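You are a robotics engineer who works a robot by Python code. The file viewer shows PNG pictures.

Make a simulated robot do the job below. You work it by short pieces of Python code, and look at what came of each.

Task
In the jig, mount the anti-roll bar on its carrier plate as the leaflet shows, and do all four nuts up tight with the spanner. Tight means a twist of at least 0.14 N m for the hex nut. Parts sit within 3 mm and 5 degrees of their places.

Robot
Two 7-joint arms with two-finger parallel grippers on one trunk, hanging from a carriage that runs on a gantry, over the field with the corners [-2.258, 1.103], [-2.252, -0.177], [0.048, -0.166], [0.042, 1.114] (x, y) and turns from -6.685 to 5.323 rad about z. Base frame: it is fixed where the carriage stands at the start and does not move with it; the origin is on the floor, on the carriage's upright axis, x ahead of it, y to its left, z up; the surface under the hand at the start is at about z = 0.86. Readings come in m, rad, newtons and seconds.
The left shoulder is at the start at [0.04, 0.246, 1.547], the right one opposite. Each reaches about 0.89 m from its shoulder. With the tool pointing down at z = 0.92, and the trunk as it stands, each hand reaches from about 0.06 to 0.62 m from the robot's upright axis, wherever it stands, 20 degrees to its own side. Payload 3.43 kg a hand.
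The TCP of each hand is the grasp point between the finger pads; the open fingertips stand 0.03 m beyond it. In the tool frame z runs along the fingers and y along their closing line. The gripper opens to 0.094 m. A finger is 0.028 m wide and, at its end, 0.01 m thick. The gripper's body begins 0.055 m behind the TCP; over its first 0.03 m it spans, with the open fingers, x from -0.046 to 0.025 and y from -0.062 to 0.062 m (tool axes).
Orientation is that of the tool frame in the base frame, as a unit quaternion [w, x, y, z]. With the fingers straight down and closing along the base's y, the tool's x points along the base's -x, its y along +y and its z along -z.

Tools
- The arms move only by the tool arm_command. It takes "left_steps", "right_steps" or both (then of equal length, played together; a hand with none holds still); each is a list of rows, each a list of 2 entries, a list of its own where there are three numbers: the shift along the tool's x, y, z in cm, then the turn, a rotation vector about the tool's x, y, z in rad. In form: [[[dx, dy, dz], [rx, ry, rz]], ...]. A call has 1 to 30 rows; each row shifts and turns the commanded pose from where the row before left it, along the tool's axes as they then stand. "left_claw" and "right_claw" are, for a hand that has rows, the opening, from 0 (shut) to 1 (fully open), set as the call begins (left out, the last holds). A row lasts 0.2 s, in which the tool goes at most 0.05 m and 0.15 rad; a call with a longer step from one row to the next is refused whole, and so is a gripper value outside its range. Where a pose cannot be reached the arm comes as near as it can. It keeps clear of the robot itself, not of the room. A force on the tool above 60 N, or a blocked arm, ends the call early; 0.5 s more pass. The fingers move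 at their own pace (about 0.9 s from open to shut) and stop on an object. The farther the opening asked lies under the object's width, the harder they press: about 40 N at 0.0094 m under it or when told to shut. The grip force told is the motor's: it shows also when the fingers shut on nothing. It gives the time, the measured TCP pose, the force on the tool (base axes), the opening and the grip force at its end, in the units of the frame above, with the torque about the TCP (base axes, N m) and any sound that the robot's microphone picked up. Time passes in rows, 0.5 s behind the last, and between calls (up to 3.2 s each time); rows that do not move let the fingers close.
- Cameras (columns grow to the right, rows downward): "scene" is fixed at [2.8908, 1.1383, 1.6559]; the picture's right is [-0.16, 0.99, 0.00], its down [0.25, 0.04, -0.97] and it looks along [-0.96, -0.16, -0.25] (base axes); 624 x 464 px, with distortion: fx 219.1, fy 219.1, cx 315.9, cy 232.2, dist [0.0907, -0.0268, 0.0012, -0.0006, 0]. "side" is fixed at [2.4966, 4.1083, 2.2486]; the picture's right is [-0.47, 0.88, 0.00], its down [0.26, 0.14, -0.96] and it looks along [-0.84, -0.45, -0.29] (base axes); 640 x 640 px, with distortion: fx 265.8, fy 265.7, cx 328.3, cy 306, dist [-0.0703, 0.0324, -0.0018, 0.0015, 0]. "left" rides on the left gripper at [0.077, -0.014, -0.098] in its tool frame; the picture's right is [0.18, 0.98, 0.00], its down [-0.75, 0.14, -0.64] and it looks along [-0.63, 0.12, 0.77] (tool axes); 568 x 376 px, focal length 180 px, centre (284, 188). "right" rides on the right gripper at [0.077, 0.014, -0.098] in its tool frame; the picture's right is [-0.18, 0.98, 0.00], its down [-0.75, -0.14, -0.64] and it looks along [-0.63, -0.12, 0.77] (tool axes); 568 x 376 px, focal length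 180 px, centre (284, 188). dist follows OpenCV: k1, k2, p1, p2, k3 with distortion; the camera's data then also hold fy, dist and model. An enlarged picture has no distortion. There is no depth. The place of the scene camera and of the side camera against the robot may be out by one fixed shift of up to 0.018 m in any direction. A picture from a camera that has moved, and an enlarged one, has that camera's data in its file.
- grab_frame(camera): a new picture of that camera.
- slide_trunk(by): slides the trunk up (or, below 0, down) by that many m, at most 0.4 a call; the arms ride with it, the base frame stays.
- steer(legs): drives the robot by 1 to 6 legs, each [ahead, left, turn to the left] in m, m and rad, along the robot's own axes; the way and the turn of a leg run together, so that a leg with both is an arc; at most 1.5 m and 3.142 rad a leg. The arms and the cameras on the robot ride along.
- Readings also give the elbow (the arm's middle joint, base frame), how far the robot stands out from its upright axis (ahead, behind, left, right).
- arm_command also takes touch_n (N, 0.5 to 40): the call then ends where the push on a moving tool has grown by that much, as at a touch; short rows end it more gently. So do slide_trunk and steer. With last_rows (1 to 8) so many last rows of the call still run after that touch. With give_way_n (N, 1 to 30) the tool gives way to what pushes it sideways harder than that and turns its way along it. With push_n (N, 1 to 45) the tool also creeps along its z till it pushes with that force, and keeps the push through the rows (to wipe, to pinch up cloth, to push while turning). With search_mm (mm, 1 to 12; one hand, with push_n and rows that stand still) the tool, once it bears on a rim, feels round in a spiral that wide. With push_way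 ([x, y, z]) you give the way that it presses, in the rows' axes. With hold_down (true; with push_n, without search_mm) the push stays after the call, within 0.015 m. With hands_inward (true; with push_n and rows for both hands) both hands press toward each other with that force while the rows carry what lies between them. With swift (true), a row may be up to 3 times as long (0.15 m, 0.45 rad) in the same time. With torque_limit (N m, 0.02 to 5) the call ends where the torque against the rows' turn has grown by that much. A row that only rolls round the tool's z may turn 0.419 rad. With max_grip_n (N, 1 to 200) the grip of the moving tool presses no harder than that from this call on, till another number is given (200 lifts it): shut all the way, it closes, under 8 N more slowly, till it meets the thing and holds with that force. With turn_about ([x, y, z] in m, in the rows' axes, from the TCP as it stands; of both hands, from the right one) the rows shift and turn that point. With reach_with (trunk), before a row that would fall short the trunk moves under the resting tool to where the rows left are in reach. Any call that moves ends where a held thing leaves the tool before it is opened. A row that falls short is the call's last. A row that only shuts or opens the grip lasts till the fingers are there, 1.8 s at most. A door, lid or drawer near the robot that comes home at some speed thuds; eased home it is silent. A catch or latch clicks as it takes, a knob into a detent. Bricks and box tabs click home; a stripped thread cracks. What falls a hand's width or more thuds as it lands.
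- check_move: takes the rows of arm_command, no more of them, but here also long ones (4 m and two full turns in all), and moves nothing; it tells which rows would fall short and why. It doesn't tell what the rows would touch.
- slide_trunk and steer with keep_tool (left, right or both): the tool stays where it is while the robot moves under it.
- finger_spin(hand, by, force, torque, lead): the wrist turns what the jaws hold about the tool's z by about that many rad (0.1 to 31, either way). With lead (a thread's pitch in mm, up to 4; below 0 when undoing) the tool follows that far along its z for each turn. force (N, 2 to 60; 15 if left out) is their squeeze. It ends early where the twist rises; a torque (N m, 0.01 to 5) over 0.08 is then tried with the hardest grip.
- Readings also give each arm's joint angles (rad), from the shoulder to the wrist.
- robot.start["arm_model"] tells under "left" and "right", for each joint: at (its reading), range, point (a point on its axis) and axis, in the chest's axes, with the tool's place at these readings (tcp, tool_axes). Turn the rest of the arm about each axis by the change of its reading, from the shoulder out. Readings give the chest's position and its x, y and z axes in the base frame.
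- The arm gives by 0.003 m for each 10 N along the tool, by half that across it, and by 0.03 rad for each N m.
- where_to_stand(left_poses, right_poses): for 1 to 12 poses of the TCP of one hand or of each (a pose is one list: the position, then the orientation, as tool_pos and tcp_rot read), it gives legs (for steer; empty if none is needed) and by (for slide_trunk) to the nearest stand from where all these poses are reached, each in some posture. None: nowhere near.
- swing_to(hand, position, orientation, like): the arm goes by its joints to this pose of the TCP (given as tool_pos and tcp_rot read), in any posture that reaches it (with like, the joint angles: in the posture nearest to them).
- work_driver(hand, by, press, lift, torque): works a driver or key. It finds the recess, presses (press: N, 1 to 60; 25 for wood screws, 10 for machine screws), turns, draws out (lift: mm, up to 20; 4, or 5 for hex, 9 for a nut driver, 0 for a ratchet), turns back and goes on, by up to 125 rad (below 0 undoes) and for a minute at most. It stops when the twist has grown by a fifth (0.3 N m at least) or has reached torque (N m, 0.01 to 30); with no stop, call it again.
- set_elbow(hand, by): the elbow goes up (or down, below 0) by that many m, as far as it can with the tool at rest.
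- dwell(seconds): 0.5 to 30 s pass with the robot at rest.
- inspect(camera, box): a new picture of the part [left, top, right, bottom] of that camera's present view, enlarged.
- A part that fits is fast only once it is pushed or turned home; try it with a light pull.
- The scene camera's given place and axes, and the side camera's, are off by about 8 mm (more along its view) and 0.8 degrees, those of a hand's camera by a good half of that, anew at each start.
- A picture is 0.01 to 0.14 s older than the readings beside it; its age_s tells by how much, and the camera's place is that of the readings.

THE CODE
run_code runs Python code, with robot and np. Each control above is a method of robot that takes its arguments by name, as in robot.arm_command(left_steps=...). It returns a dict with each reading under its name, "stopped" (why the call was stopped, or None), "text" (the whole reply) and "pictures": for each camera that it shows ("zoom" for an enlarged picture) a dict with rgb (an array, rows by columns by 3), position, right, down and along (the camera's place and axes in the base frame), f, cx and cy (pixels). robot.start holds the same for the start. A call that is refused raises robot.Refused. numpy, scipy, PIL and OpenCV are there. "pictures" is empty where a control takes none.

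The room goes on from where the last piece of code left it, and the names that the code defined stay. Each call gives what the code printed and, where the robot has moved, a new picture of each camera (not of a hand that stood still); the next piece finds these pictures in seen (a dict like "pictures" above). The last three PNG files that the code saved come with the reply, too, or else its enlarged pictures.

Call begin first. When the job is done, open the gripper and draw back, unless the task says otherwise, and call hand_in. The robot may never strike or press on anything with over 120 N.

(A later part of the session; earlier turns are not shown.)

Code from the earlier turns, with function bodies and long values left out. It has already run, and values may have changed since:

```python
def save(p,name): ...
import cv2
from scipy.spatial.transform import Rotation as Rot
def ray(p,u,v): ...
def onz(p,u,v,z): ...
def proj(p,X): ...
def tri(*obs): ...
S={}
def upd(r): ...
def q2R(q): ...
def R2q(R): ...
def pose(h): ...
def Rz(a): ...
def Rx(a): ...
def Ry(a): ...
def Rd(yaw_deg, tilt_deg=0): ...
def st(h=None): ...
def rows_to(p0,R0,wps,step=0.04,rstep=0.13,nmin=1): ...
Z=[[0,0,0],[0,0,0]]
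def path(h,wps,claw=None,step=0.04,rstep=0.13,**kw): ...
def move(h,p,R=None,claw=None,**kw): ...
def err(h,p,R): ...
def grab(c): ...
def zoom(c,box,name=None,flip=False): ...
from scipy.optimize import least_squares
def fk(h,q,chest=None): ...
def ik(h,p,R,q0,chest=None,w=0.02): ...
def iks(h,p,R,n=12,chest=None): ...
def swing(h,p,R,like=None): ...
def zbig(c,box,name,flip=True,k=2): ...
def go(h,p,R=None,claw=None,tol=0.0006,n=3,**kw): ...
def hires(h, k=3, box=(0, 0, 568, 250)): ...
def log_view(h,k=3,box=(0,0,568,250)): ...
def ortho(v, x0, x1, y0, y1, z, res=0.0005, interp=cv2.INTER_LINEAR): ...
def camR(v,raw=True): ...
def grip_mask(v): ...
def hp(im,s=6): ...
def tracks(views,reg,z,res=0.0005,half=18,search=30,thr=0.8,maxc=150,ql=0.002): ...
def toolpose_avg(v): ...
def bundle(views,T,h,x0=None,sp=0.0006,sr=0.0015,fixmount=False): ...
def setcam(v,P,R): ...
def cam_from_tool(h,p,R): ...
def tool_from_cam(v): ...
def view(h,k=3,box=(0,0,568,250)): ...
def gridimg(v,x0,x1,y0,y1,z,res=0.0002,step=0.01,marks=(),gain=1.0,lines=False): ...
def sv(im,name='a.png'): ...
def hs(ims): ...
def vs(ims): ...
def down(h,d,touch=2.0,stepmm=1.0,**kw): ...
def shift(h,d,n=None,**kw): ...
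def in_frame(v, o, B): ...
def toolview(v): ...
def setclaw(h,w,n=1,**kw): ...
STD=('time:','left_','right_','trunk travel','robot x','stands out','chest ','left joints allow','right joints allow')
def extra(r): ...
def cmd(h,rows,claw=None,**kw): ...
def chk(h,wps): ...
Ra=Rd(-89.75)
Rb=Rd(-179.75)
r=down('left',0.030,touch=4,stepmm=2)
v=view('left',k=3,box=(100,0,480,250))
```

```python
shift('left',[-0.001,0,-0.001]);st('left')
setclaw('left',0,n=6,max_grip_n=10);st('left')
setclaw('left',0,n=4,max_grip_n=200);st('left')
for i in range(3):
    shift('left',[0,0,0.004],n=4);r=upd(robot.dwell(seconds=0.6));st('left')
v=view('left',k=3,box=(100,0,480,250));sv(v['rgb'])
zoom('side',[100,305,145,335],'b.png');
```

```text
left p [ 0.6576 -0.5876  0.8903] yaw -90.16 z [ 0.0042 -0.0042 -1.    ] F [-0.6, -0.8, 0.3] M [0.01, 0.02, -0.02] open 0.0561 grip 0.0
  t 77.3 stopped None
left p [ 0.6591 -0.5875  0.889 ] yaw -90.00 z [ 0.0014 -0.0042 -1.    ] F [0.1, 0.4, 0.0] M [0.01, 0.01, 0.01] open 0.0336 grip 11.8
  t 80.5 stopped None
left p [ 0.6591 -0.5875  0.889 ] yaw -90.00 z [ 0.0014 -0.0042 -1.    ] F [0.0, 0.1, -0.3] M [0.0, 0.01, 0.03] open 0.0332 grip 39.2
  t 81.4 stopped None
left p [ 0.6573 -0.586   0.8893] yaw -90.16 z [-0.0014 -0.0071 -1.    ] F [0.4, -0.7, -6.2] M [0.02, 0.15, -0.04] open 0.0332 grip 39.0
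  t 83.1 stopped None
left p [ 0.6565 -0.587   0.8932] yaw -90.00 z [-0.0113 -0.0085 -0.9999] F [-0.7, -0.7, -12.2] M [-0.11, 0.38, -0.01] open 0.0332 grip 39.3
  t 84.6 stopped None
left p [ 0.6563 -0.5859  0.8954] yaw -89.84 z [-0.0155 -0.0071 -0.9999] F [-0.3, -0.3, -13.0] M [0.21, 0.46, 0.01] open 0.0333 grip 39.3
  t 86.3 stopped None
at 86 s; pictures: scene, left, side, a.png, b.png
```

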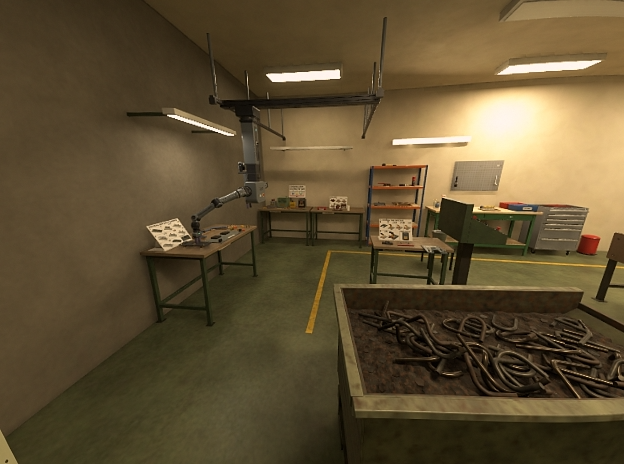

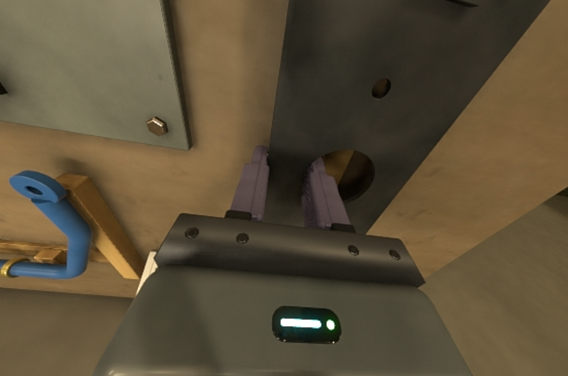

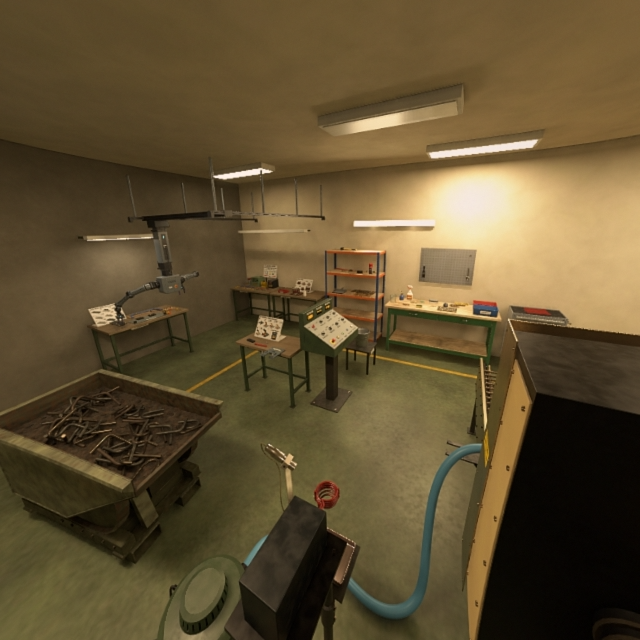

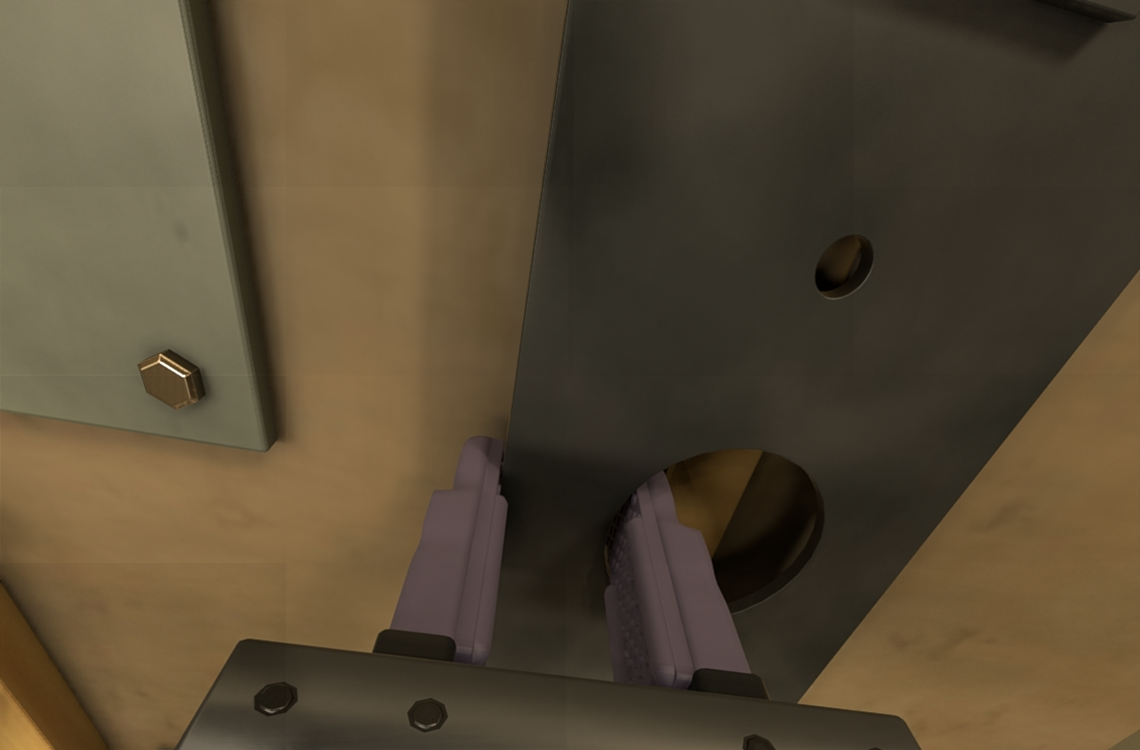

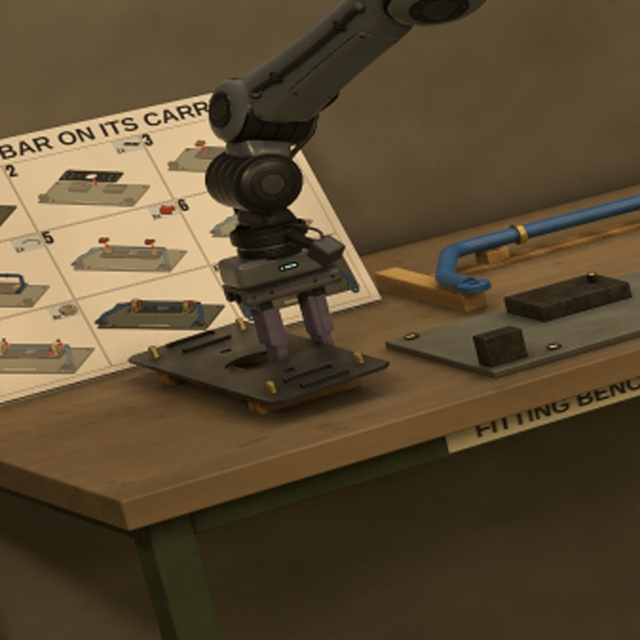

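```python
v0=v
for i in range(3):
    shift('left',[0,0,0.004],n=4);r=upd(robot.dwell(seconds=0.6));st('left')
v=view('left',k=3,box=(100,0,480,250));sv(v['rgb'])
zoom('side',[110,315,140,335],'b.png');zoom('scene',[172,225,216,255],'c.png');
```

```text
left p [ 0.6556 -0.586   0.8981] yaw -90.00 z [-0.0113 -0.0085 -0.9999] F [-0.4, -0.5, -12.5] M [-0.03, 0.38, 0.07] open 0.0334 grip 39.7
  t 88.0 stopped None
left p [ 0.6544 -0.5862  0.9041] yaw -90.00 z [-0.0085 -0.0085 -0.9999] F [-0.6, 1.3, -10.6] M [-0.03, 0.26, 0.03] open 0.0336 grip 38.9
  t 89.7 stopped None
left p [ 0.6552 -0.5851  0.9085] yaw -90.08 z [-0.0071 -0.0042 -1.    ] F [-0.4, -1.1, -10.7] M [0.11, 0.29, -0.01] open 0.0335 grip 39.3
  t 91.5 stopped None
at 92 s; pictures: scene, left, side, a.png, b.png, c.png
```

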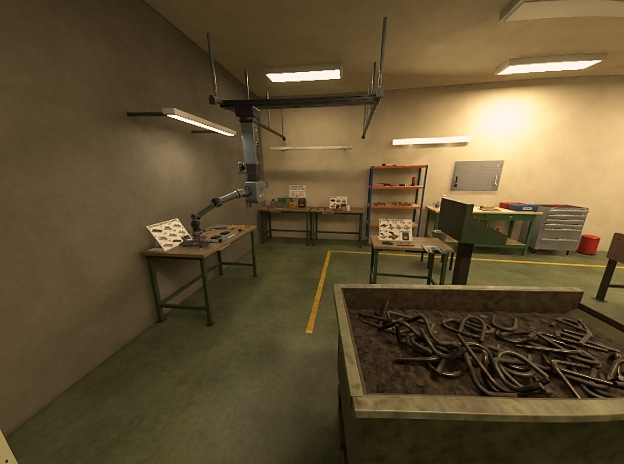

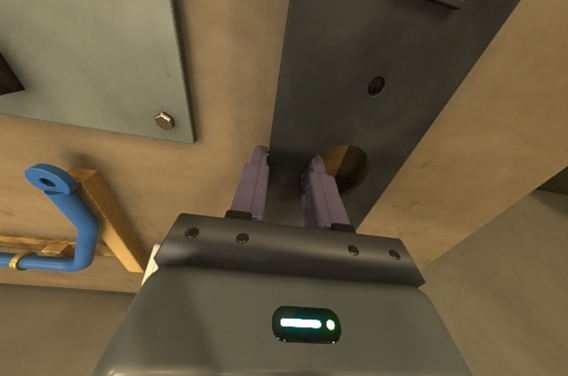

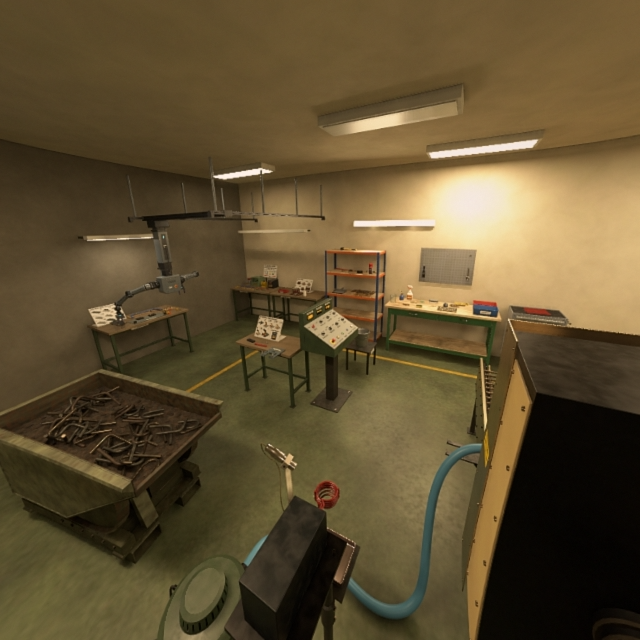

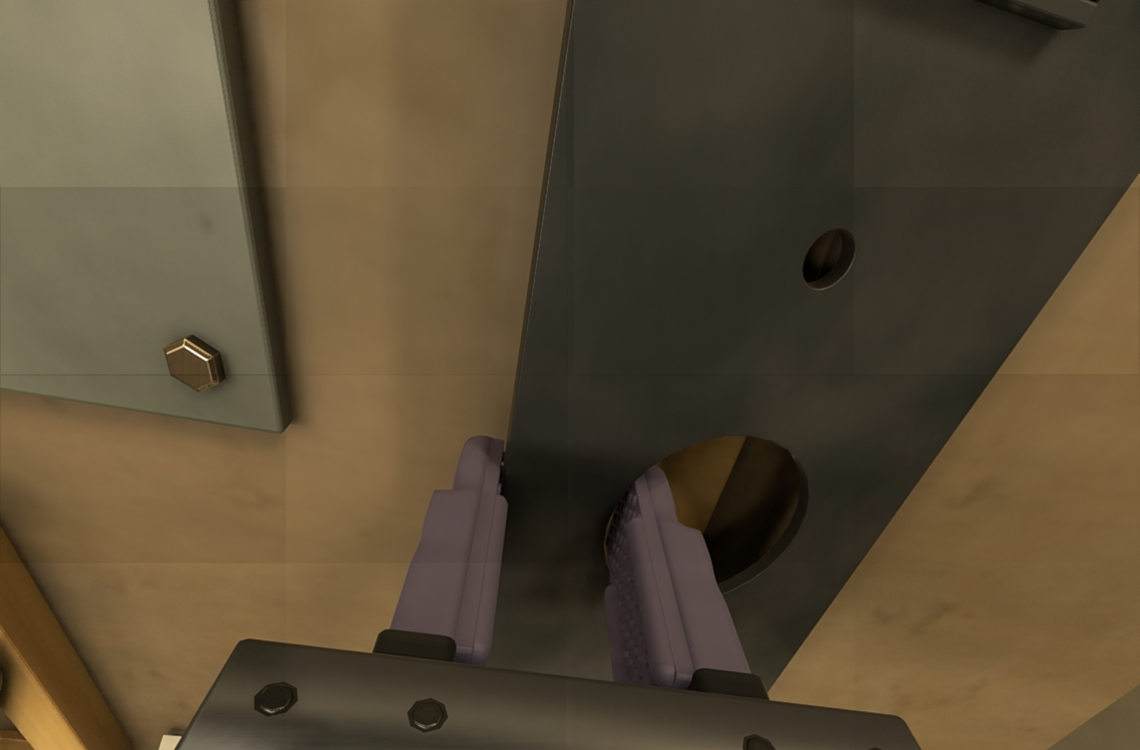

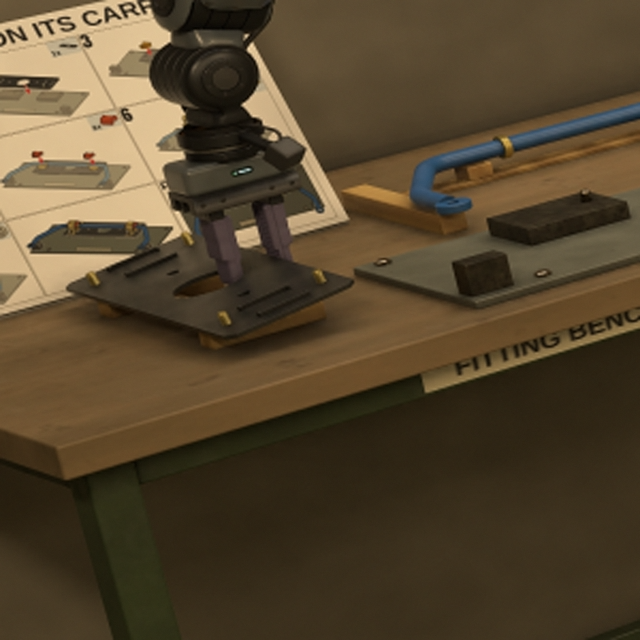

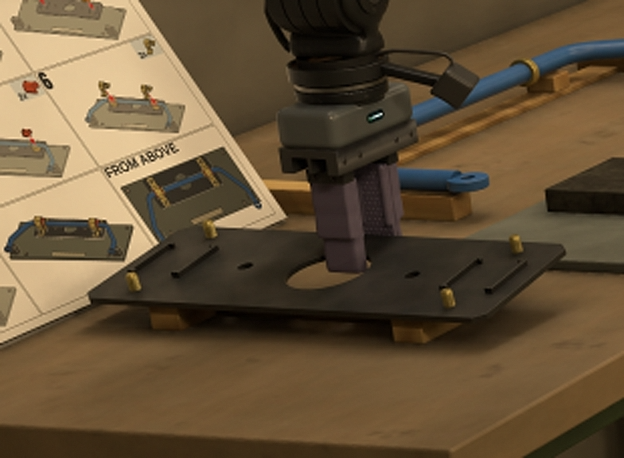

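```python
for i in range(8):
    shift('left',[0.0003,-0.0002,-0.003],n=3);r=upd(robot.dwell(seconds=0.5));st('left')
    if S['left_ft_force'][2]>-0.5: break
setclaw('left',0.05,n=6);st('left')
v=view('left',k=3,box=(0,0,568,250));sv(gridimg(v,0.625,0.785,-0.70,-0.47,0.877,0.0003,gain=1.6,marks=[(0.7006,-0.5873,0.03),(0.7002,-0.517,0.00525)]))
zoom('scene',[172,225,216,255],'c.png');
```

```text
left p [ 0.6565 -0.5859  0.9077] yaw -89.84 z [ 0.0071 -0.0042 -1.    ] F [-1.9, 0.8, -4.0] M [-0.04, -0.27, 0.08] open 0.0335 grip 38.9
  t 92.9 stopped None
left p [ 0.6579 -0.5868  0.9051] yaw -89.67 z [ 0.0085 -0.0056 -0.9999] F [-1.3, 1.8, -4.0] M [0.03, -0.31, 0.16] open 0.0331 grip 38.8
  t 94.3 stopped None
left p [ 0.6589 -0.5886  0.9014] yaw -89.67 z [ 0.0113 -0.0056 -0.9999] F [-2.1, 1.9, -2.7] M [0.01, -0.44, 0.24] open 0.0331 grip 40.0
  t 95.6 stopped None
left p [ 0.6592 -0.5887  0.8975] yaw -89.68 z [ 0.0029 -0.0085 -1.    ] F [-1.4, 0.0, -4.8] M [-0.13, -0.22, 0.1] open 0.0333 grip 39.5
  t 97.0 stopped None
left p [ 0.659  -0.5877  0.8955] yaw -89.84 z [ 0.0099 -0.0071 -0.9999] F [-1.3, 0.2, -2.9] M [-0.02, -0.31, 0.15] open 0.0332 grip 39.4
  t 98.4 stopped None
left p [ 0.66  -0.588  0.894] yaw -89.68 z [ 0.0014 -0.0042 -1.    ] F [-3.9, 2.3, 0.9] M [0.0, -0.31, 0.14] open 0.0332 grip 39.4
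  t 99.7 stopped None
left p [ 0.6593 -0.5884  0.8944] yaw -89.68 z [ 0.0014 -0.0042 -1.    ] F [-1.0, -0.8, 0.2] M [0.03, 0.02, 0.03] open 0.0502 grip 0.0
  t 101.8 stopped None
at 102 s; pictures: scene, left, side, a.png, c.png
```

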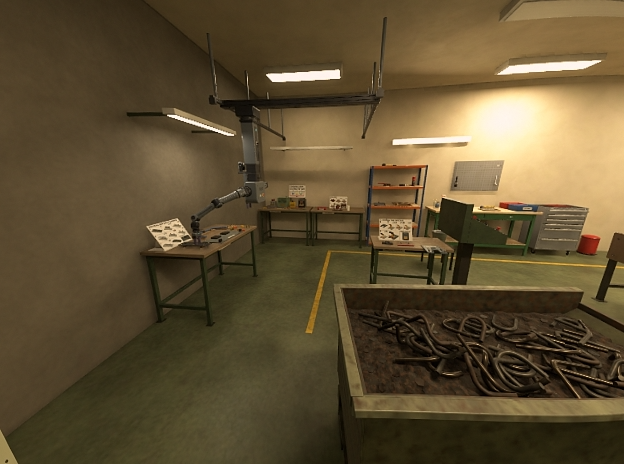

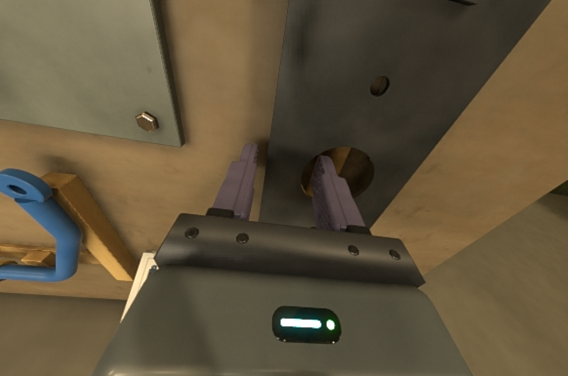

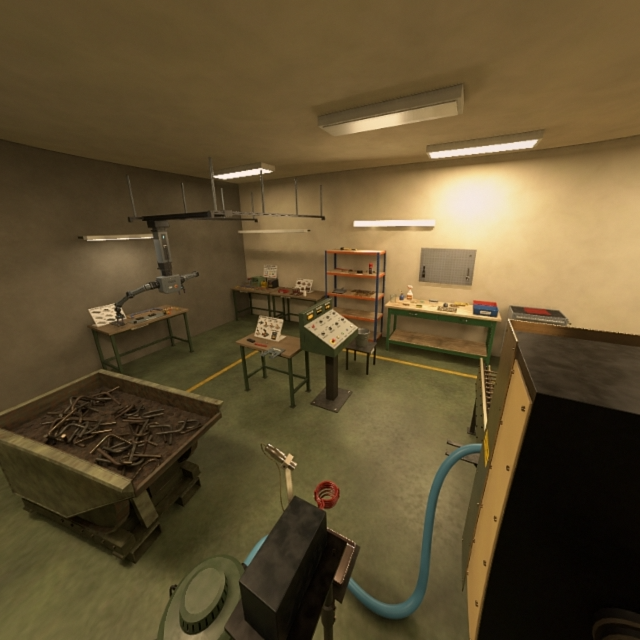

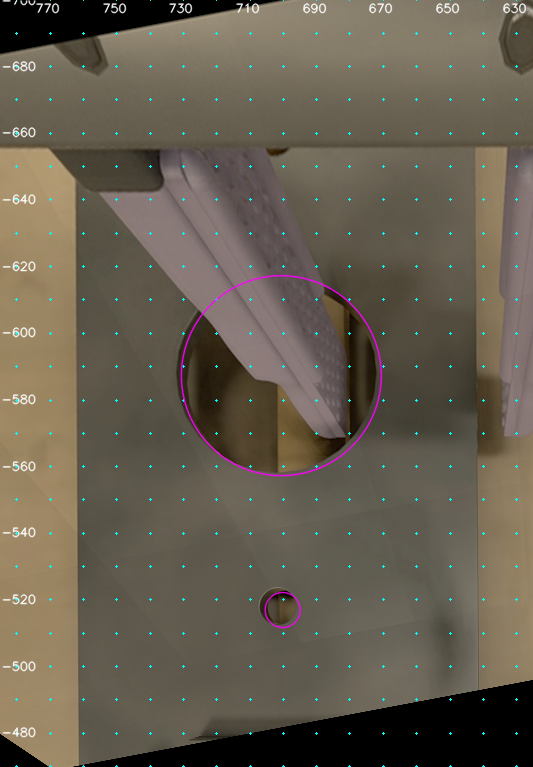

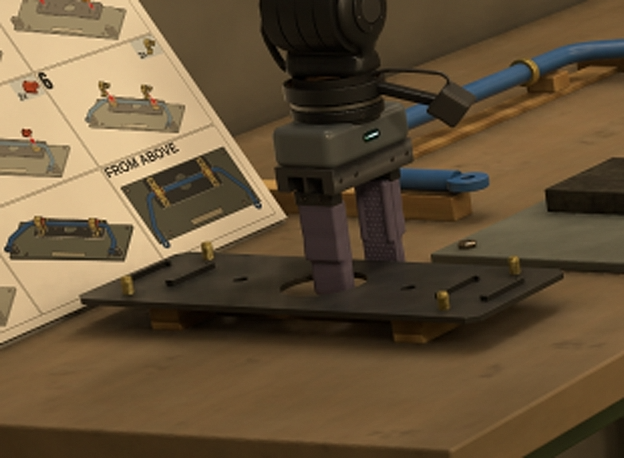

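```python
shift('left',[0,0,0.05],n=5)
r=upd(robot.slide_trunk(by=-0.07,keep_tool='left'));extra(r);st();print(S['chest position'])
setclaw('left',0.012,n=3)
go('left',[0.7018,-0.5878,0.92],Ra);st('left')
r=down('left',0.031,touch=4,stepmm=2);st('left');print(S['left_joint angles'])
v=view('left',k=3,box=(100,0,480,250));sv(v['rgb'])
```

```text
left p [ 0.6598 -0.5898  0.9441] yaw -89.68 z [ 0.0014 -0.0042 -1.    ] F [0.2, -0.2, 0.2] M [0.0, 0.02, 0.02] open 0.0502 grip 0.0
right p [-0.3367 -0.4161  1.0926] yaw -88.38 z [ 0.0014 -0.0014 -1.    ] F [-0.4, -0.3, -0.5] M [-0.02, 0.02, -0.03] open 0.0939 grip 0.1
  t 105.1 stopped None
[0.0344, -0.14, 1.3605]
left p [ 0.7034 -0.588   0.9196] yaw -89.68 z [-0.0014 -0.0042 -1.    ] F [0.7, -0.2, -0.4] M [0.02, 0.0, 0.01] open 0.0122 grip 0.1
  t 108.9 stopped None
left p [ 0.7029 -0.587   0.8891] yaw -89.68 z [-0.0014 -0.0042 -1.    ] F [-0.3, -0.4, 0.0] M [-0.02, 0.04, 0.01] open 0.0122 grip 0.0
  t 112.5 stopped None
[1.25, 0.934, -1.957, 0.611, -1.009, 0.391, 1.377]
at 112 s; pictures: scene, right, left, side, a.png
```

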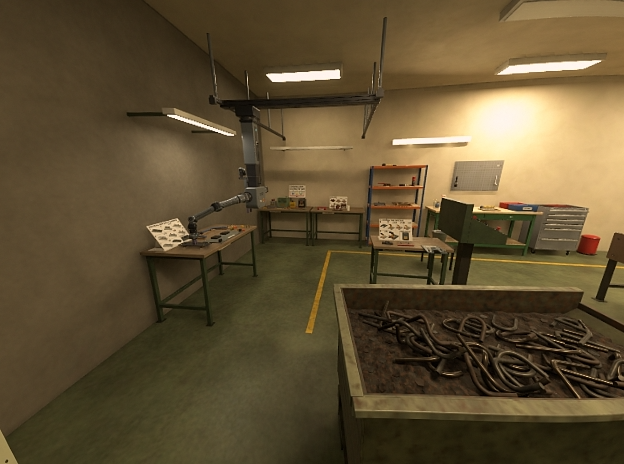

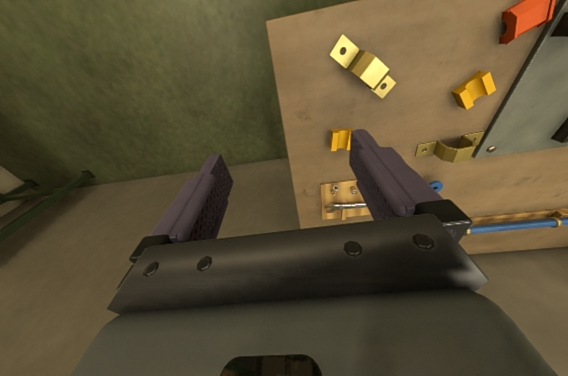

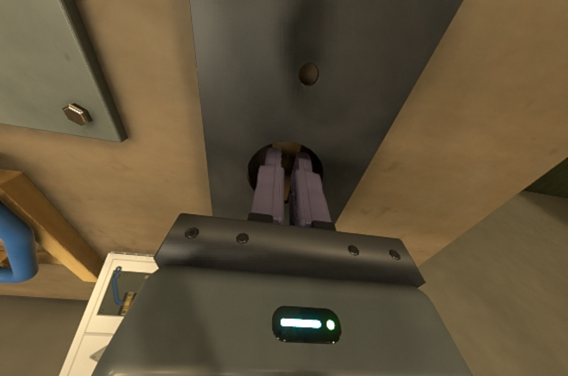

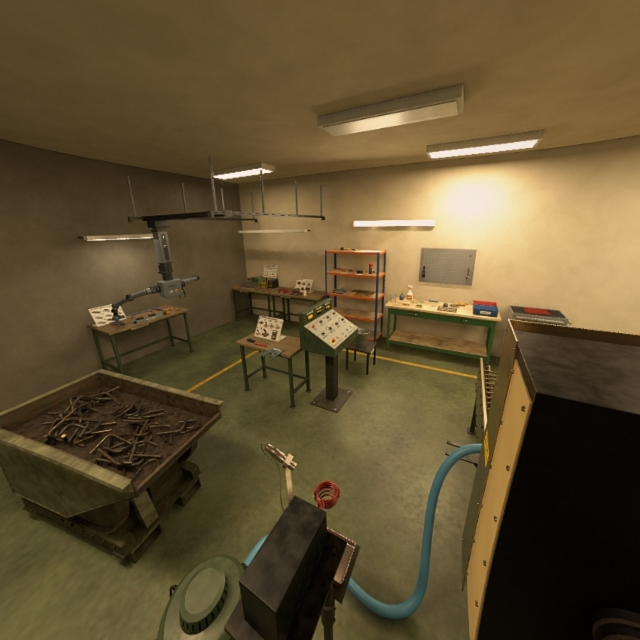

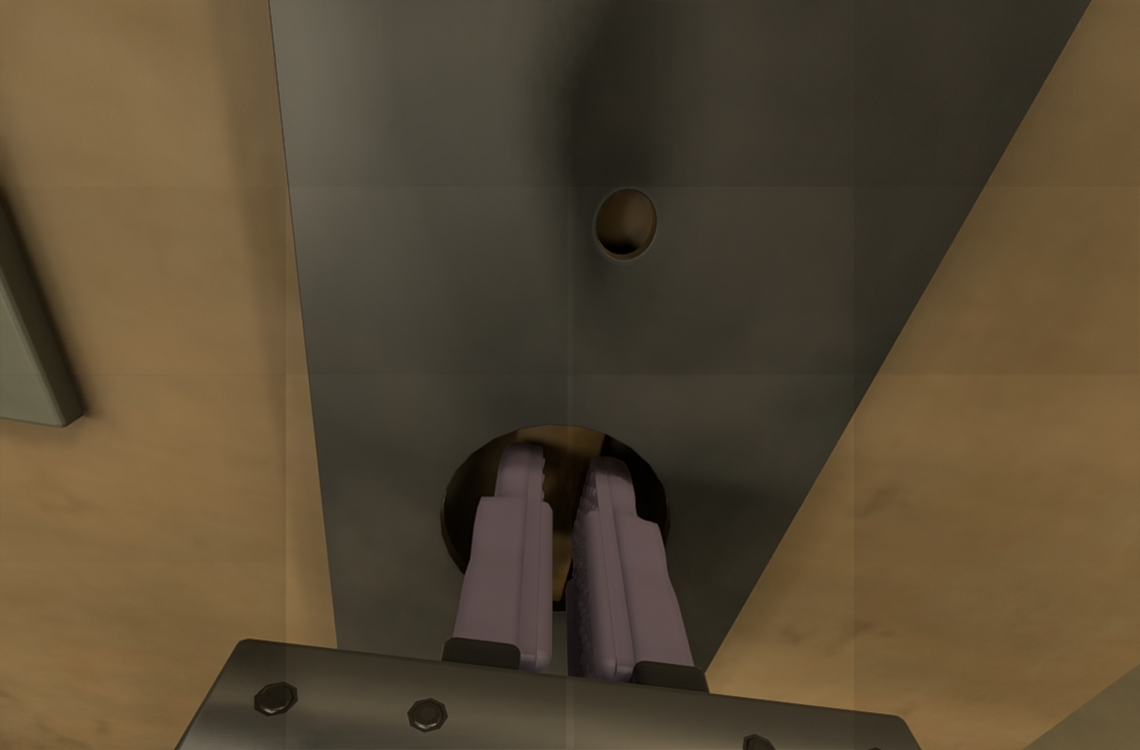

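```python
shift('left',[-0.001,-0.0005,0.0005])
setclaw('left',0.028,n=3);st('left')
setclaw('left',0.036,n=3);st('left')
setclaw('left',0.055,n=4);st('left')
for i in range(4):
    shift('left',[0,0,0.003],n=3);r=upd(robot.dwell(seconds=0.6));st('left')
v=view('left',k=3,box=(100,0,480,250));sv(v['rgb'])
zoom('scene',[172,225,216,255],'c.png');
```

```text
left p [ 0.702  -0.5896  0.891 ] yaw -89.68 z [-0.0028 -0.0057 -1.    ] F [0.8, 0.2, -0.7] M [-0.02, -0.01, 0.03] open 0.028 grip 0.1
  t 114.3 stopped None
left p [ 0.7017 -0.5894  0.891 ] yaw -89.68 z [-0.0028 -0.0057 -1.    ] F [-0.6, 1.0, 0.8] M [-0.02, 0.05, 0.0] open 0.0322 grip 0.0
  t 119.9 stopped None
left p [ 0.7016 -0.5894  0.8911] yaw -89.51 z [-0.0014 -0.0042 -1.    ] F [2.3, -0.9, -1.2] M [0.0, 0.21, 0.02] open 0.0327 grip 0.1
  t 125.7 stopped None
left p [ 0.7012 -0.5878  0.8894] yaw -89.68 z [ 0.0028  0.     -1.    ] F [0.7, -2.1, -8.9] M [0.1, 0.16, 0.0] open 0.0325 grip 0.0
  t 127.3 stopped None
left p [ 0.6999 -0.5867  0.8914] yaw -89.68 z [ 0.0014  0.0014 -1.    ] F [-0.8, 0.6, -14.8] M [0.02, 0.02, 0.03] open 0.0327 grip 0.0
  t 129.0 stopped None
left p [ 0.7024 -0.5879  0.8934] yaw -89.68 z [ 0.0028  0.     -1.    ] F [0.2, -0.2, -13.7] M [-0.03, -0.01, -0.01] open 0.0327 grip 0.1
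  t 130.7 stopped None
left p [ 0.7031 -0.5877  0.8983] yaw -89.68 z [ 0.0028  0.     -1.    ] F [-0.8, 1.1, -14.7] M [-0.05, 0.02, 0.02] open 0.0326 grip 0.0
  t 132.4 stopped None
at 135 s; pictures: scene, left, side, a.png, c.png
```

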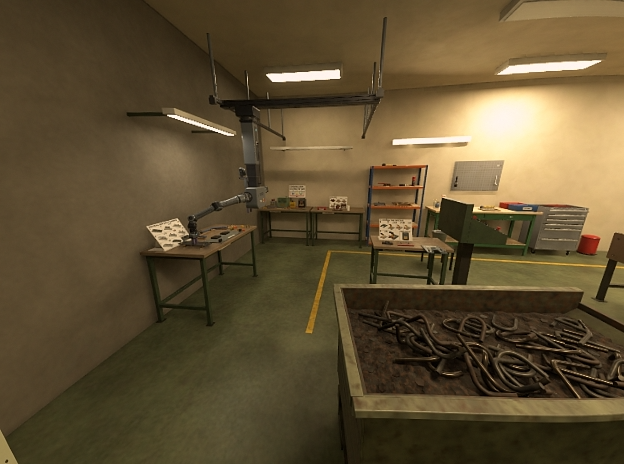

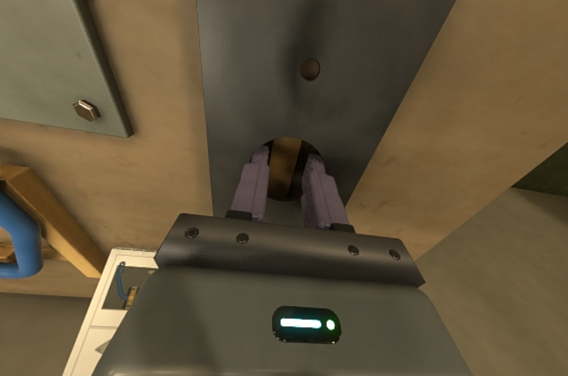

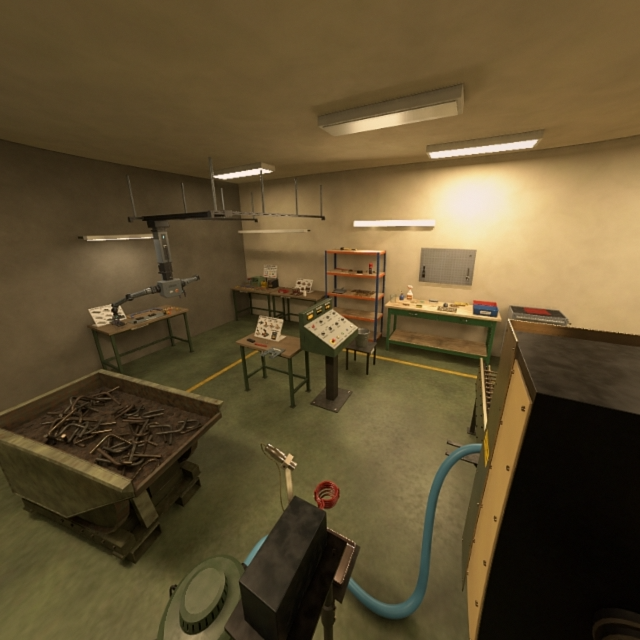

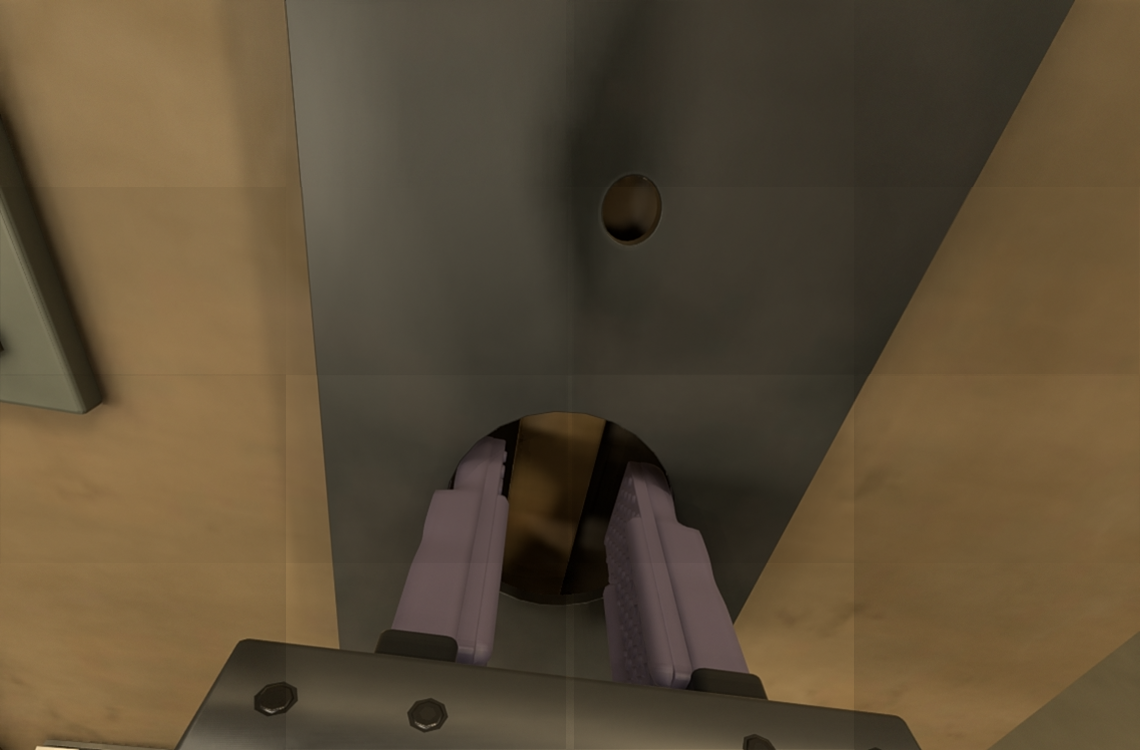

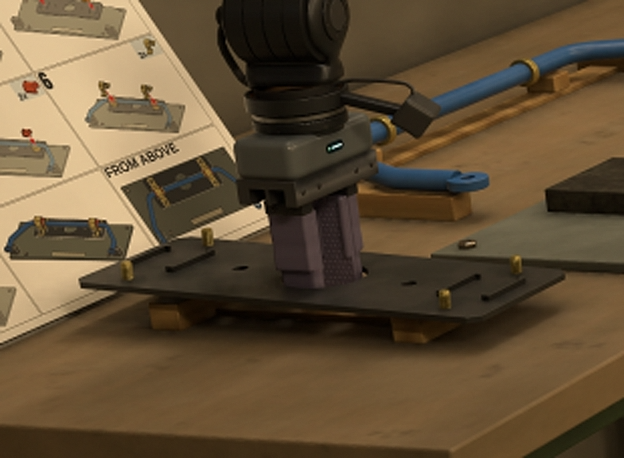

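```python
def fit_circle(v,c,z,r,dr=0.002,res=0.00005,frame=None,sign=0):
    # circle in the plane z from the strongest radial edges; gives centre, radius, rms
    w=v if frame is None else in_frame(v,*frame)
    c=np.array(c[:2],float);g=cv2.GaussianBlur(v['rgb'].astype(np.float32),(0,0),0.8)
    for it in range(3):
        th=np.linspace(0,2*np.pi,120,endpoint=False);rr=np.arange(r-dr,r+dr,res)
        P=np.stack([c[0]+np.cos(th)[:,None]*rr,c[1]+np.sin(th)[:,None]*rr,np.full((120,len(rr)),z)],-1)
        uv=proj(w,P).astype(np.float32);s=cv2.remap(g,uv[...,0],uv[...,1],cv2.INTER_CUBIC)
        d=np.gradient(s,axis=1);d=np.linalg.norm(d,axis=2) if sign==0 else sign*d.sum(2)
        k=d.argmax(1);pts=P[np.arange(120),k,:2]
        f=lambda x:np.linalg.norm(pts-x[:2],axis=1)-x[2]
        s=least_squares(f,np.r_[c,r],loss='cauchy',f_scale=0.00015);c=s.x[:2];r=s.x[2];dr=max(dr*0.6,0.0006)
    return c,r,np.median(np.abs(f(s.x)))
def holebox(): return view('left',k=6,box=(262,38,356,100))
a=holebox();r=upd(robot.dwell(seconds=15));st('left');b=holebox()
sv(hs([a['rgb'],b['rgb']]))
for w in(a,b): print(fit_circle(toolview(w),[0.070,0],0.0145,0.0053))
```

```text
left p [ 0.7026 -0.5874  0.897 ] yaw -89.60 z [ 0.0028  0.0028 -1.    ] F [-0.3, 0.7, -13.4] M [0.17, 0.07, -0.04] open 0.0328 grip 0.0
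  t 152.8 stopped None
(array([ 0.0717, -0.0008]), np.float64(0.0053889618245987585), np.float64(7.578024051638254e-05))
(array([ 0.0714, -0.0009]), np.float64(0.005342938717236243), np.float64(7.895048136304225e-05))
at 153 s; pictures: scene, side, a.png
```

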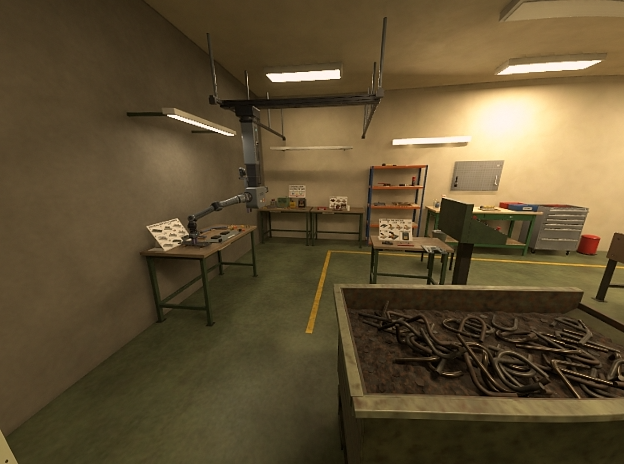

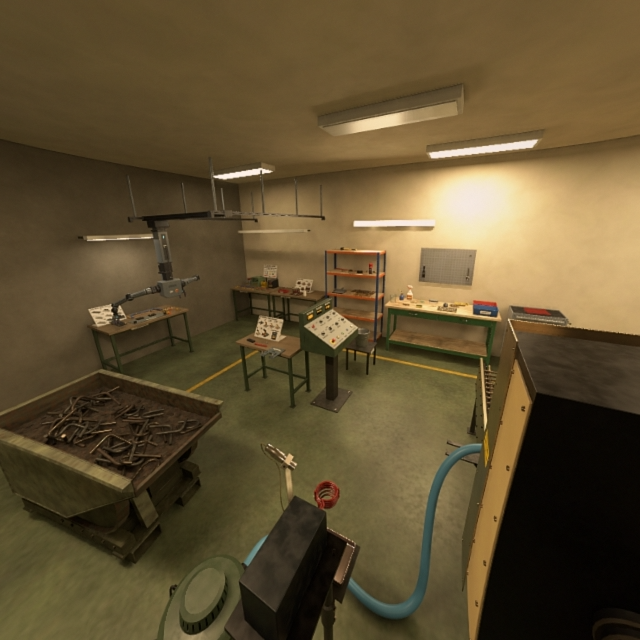

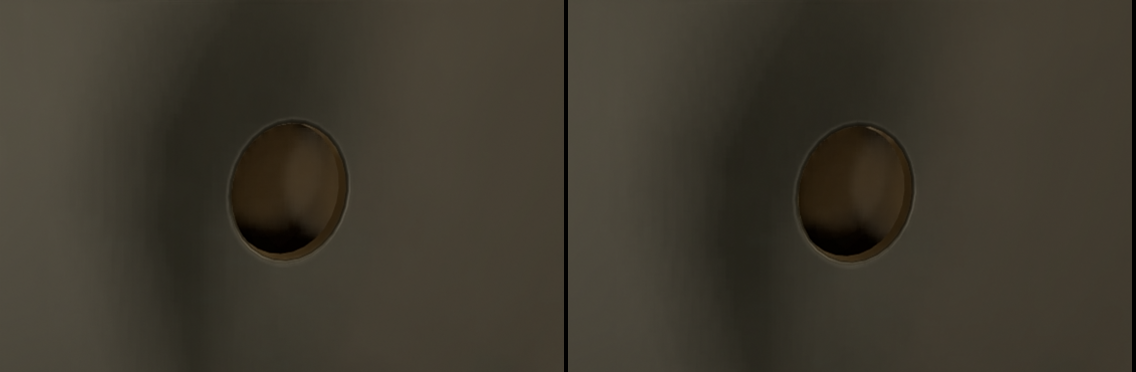

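```python
def seg(a,b,n=20):
    a=np.array(a,float);b=np.array(b,float);t=(np.arange(n)+.5)/n
    return a+(b-a)*t[:,None],np.tile((b-a)/np.linalg.norm(b-a),(n,1))
def arc(c,r,a0=0,a1=360,n=40):
    t=np.radians(a0+(a1-a0)*(np.arange(n)+.5)/n)
    return np.array(c)+r*np.stack([np.cos(t),np.sin(t),0*t],1),np.stack([-np.sin(t),np.cos(t),0*t],1)
def model(*parts): return np.vstack([p[0] for p in parts]),np.vstack([p[1] for p in parts])
def edge_fit(views,mod,p,R,free=(0,1,2,3,4,5),rng=(10,6,3,3),draw=None,mask=None,sig=1.0,minedge=1.0):
    # pose (p,R) of an edge model seen in one or more views; free: x,y,z, rx,ry,rz (outer frame)
    P0,T0=mod;p=np.array(p,float);R=np.array(R);free=list(free)
    if isinstance(views,dict): views=[views]
    G=[cv2.GaussianBlur(np.sqrt(v['rgb'].astype(np.float32))*16,(0,0),sig) for v in views]
    for rg in rng:
        obs=[]
        for vi,(v,g) in enumerate(zip(views,G)):
            P=p+P0@R.T;uv=proj(v,P);t=proj(v,P+1e-4*T0@R.T)-uv;t/=np.linalg.norm(t,axis=1)[:,None];n=np.stack([-t[:,1],t[:,0]],1)
            ss=np.arange(-rg,rg+.01,.25);H,W=g.shape[:2]
            ok=(uv[:,0]>rg+3)&(uv[:,0]<W-rg-3)&(uv[:,1]>rg+3)&(uv[:,1]<H-rg-3)&((P-v['position'])@v['along']>0.02)
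            if mask is not None: ok&=mask(v,uv,P)
            acc=0
            for tt in(-2,-1,0,1,2):
                q=(uv[:,None]+n[:,None]*ss[None,:,None]+tt*t[:,None]).astype(np.float32)
                acc=acc+cv2.remap(g,q[...,0],q[...,1],cv2.INTER_CUBIC)/5
            d=np.linalg.norm(acc[:,2:]-acc[:,:-2],axis=2)*2;k=d.argmax(1);ok&=(k>0)&(k<d.shape[1]-1)&(d.max(1)>minedge)
            obs.append((ok,uv+n*ss[1:-1][k][:,None],n))
        def upd_(x):
            y=np.zeros(6);y[free]=x;return p+y[:3],Rot.from_rotvec(y[3:]).as_matrix()@R
        def f(x):
            p1,R1=upd_(x);return np.concatenate([((proj(v,p1+P0@R1.T)-e)*n).sum(1)[ok] for v,(ok,e,n) in zip(views,obs)])
        s=least_squares(f,np.zeros(len(free)),loss='cauchy',f_scale=max(0.5,rg/6),x_scale=1e-3);res=f(s.x);p,R=upd_(s.x)
    if draw:
        ims=[]
        for v,(ok,e,n) in zip(views,obs):
            im=np.ascontiguousarray((255*(v['rgb']/255.)**0.7).astype(np.uint8))
            for u,o in zip(proj(v,p+P0@R.T),ok):
                if np.all(np.abs(u)<1e4): cv2.circle(im,(int(u[0]*16),int(u[1]*16)),16,(255,0,255) if o else (0,255,255),-1,cv2.LINE_AA,4)
            ims.append(im)
        sv(hs(ims) if len(ims)<3 else vs([hs(ims[i:i+2]) for i in range(0,len(ims),2)]),draw)
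    return p,R,(len(res),round(float(np.median(np.abs(res))),2))
# plate top face, seen in the tool frame (z down)
PM=model(seg([-.02,.06,0],[.15,.06,0],40),seg([-.02,-.06,0],[.15,-.06,0],40),arc([.07,0,0],.0054,n=30),arc([0,0,0],.03,-50,50,20),arc([0,0,0],.03,160,200,10))
def plate_in_hand(v,draw=None,p0=(0.001,-0.001,0.0145)):
    p,R,q=edge_fit(toolview(v),PM,p0,np.eye(3),rng=(14,8,4,3),draw=draw)
    print('plate in tool',p*1000,'rot deg',np.degrees(Rot.from_matrix(R).as_rotvec()),q);return p,R
plate_in_hand(v)
v2=view('left',k=3,box=(100,0,480,250));plate_in_hand(v2,'a.png')
zoom('scene',[172,225,216,255],'c.png');
```

```text
plate in tool [ 1.3268 -0.4853 13.404 ] rot deg [ 0.0542 -1.7963  0.1984] (112, 0.29)
plate in tool [ 1.0827 -0.5319 13.9088] rot deg [ 0.012  -3.7608  0.2626] (113, 0.26)
at 158 s; pictures: a.png, c.png
```

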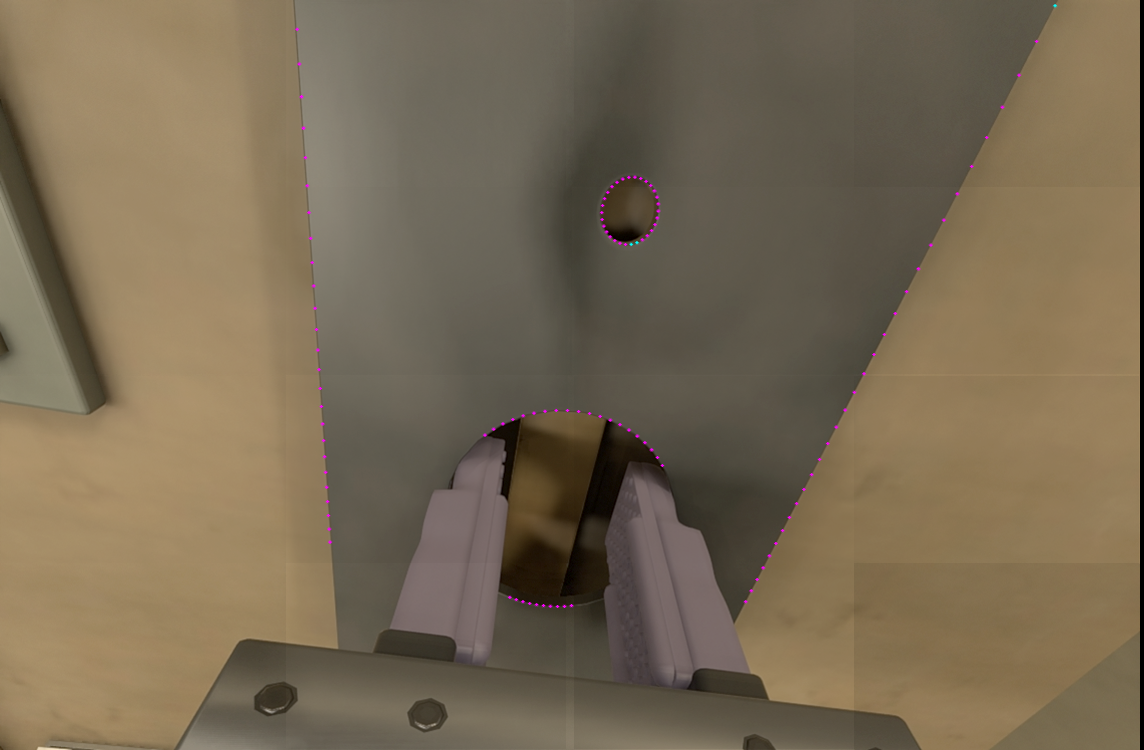

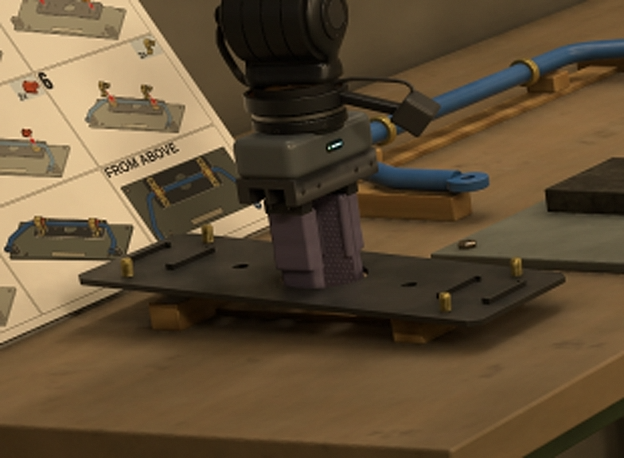

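```python
for i in range(8):
    shift('left',[0,0,-0.002],n=2);r=upd(robot.dwell(seconds=0.5));st('left')
    if S['left_ft_force'][2]>-2.5: break
setclaw('left',0.026,n=2);st('left')
v=view('left',k=3,box=(100,0,480,250));p,R=plate_in_hand(v,'a.png')
```

```text
left p [ 0.7017 -0.5869  0.8957] yaw -89.68 z [ 0.0028  0.0028 -1.    ] F [0.5, -0.3, -13.4] M [0.22, 0.02, 0.02] open 0.0332 grip 0.1
  t 161.6 stopped None
left p [ 0.6995 -0.5875  0.8934] yaw -89.76 z [ 0.0028  0.0028 -1.    ] F [-0.3, 0.4, -12.5] M [0.26, 0.04, -0.02] open 0.0335 grip 0.2
  t 163.2 stopped None
left p [ 0.7011 -0.5882  0.8925] yaw -89.68 z [ 0.0014  0.0042 -1.    ] F [0.6, -0.5, -12.0] M [0.3, 0.02, 0.05] open 0.0335 grip 0.1
  t 164.4 stopped None
left p [ 0.7013 -0.588   0.891 ] yaw -89.68 z [ 0.0014  0.0042 -1.    ] F [-0.1, 0.1, -11.5] M [0.24, 0.02, -0.02] open 0.0338 grip 0.1
  t 165.7 stopped None
left p [ 0.7013 -0.5879  0.8909] yaw -89.68 z [ 0.0014  0.0014 -1.    ] F [-1.1, 2.4, -5.1] M [0.12, 0.04, -0.01] open 0.0338 grip 0.1
  t 167.0 stopped None
left p [ 0.7017 -0.5882  0.8909] yaw -89.68 z [ 0.0028 -0.0028 -1.    ] F [-3.3, 3.2, 0.1] M [0.09, 0.0, -0.01] open 0.0337 grip 0.1
  t 168.4 stopped None
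left p [ 0.7024 -0.5889  0.8904] yaw -89.68 z [ 0.0028 -0.0028 -1.    ] F [-0.5, -0.5, -1.1] M [0.01, 0.01, 0.02] open 0.0253 grip 0.1
  t 169.5 stopped None
plate in tool [ 1.504  -1.4615 13.1981] rot deg [ 0.1377 -0.089   0.1622] (111, 0.31)
at 170 s; pictures: scene, left, side, a.png
```

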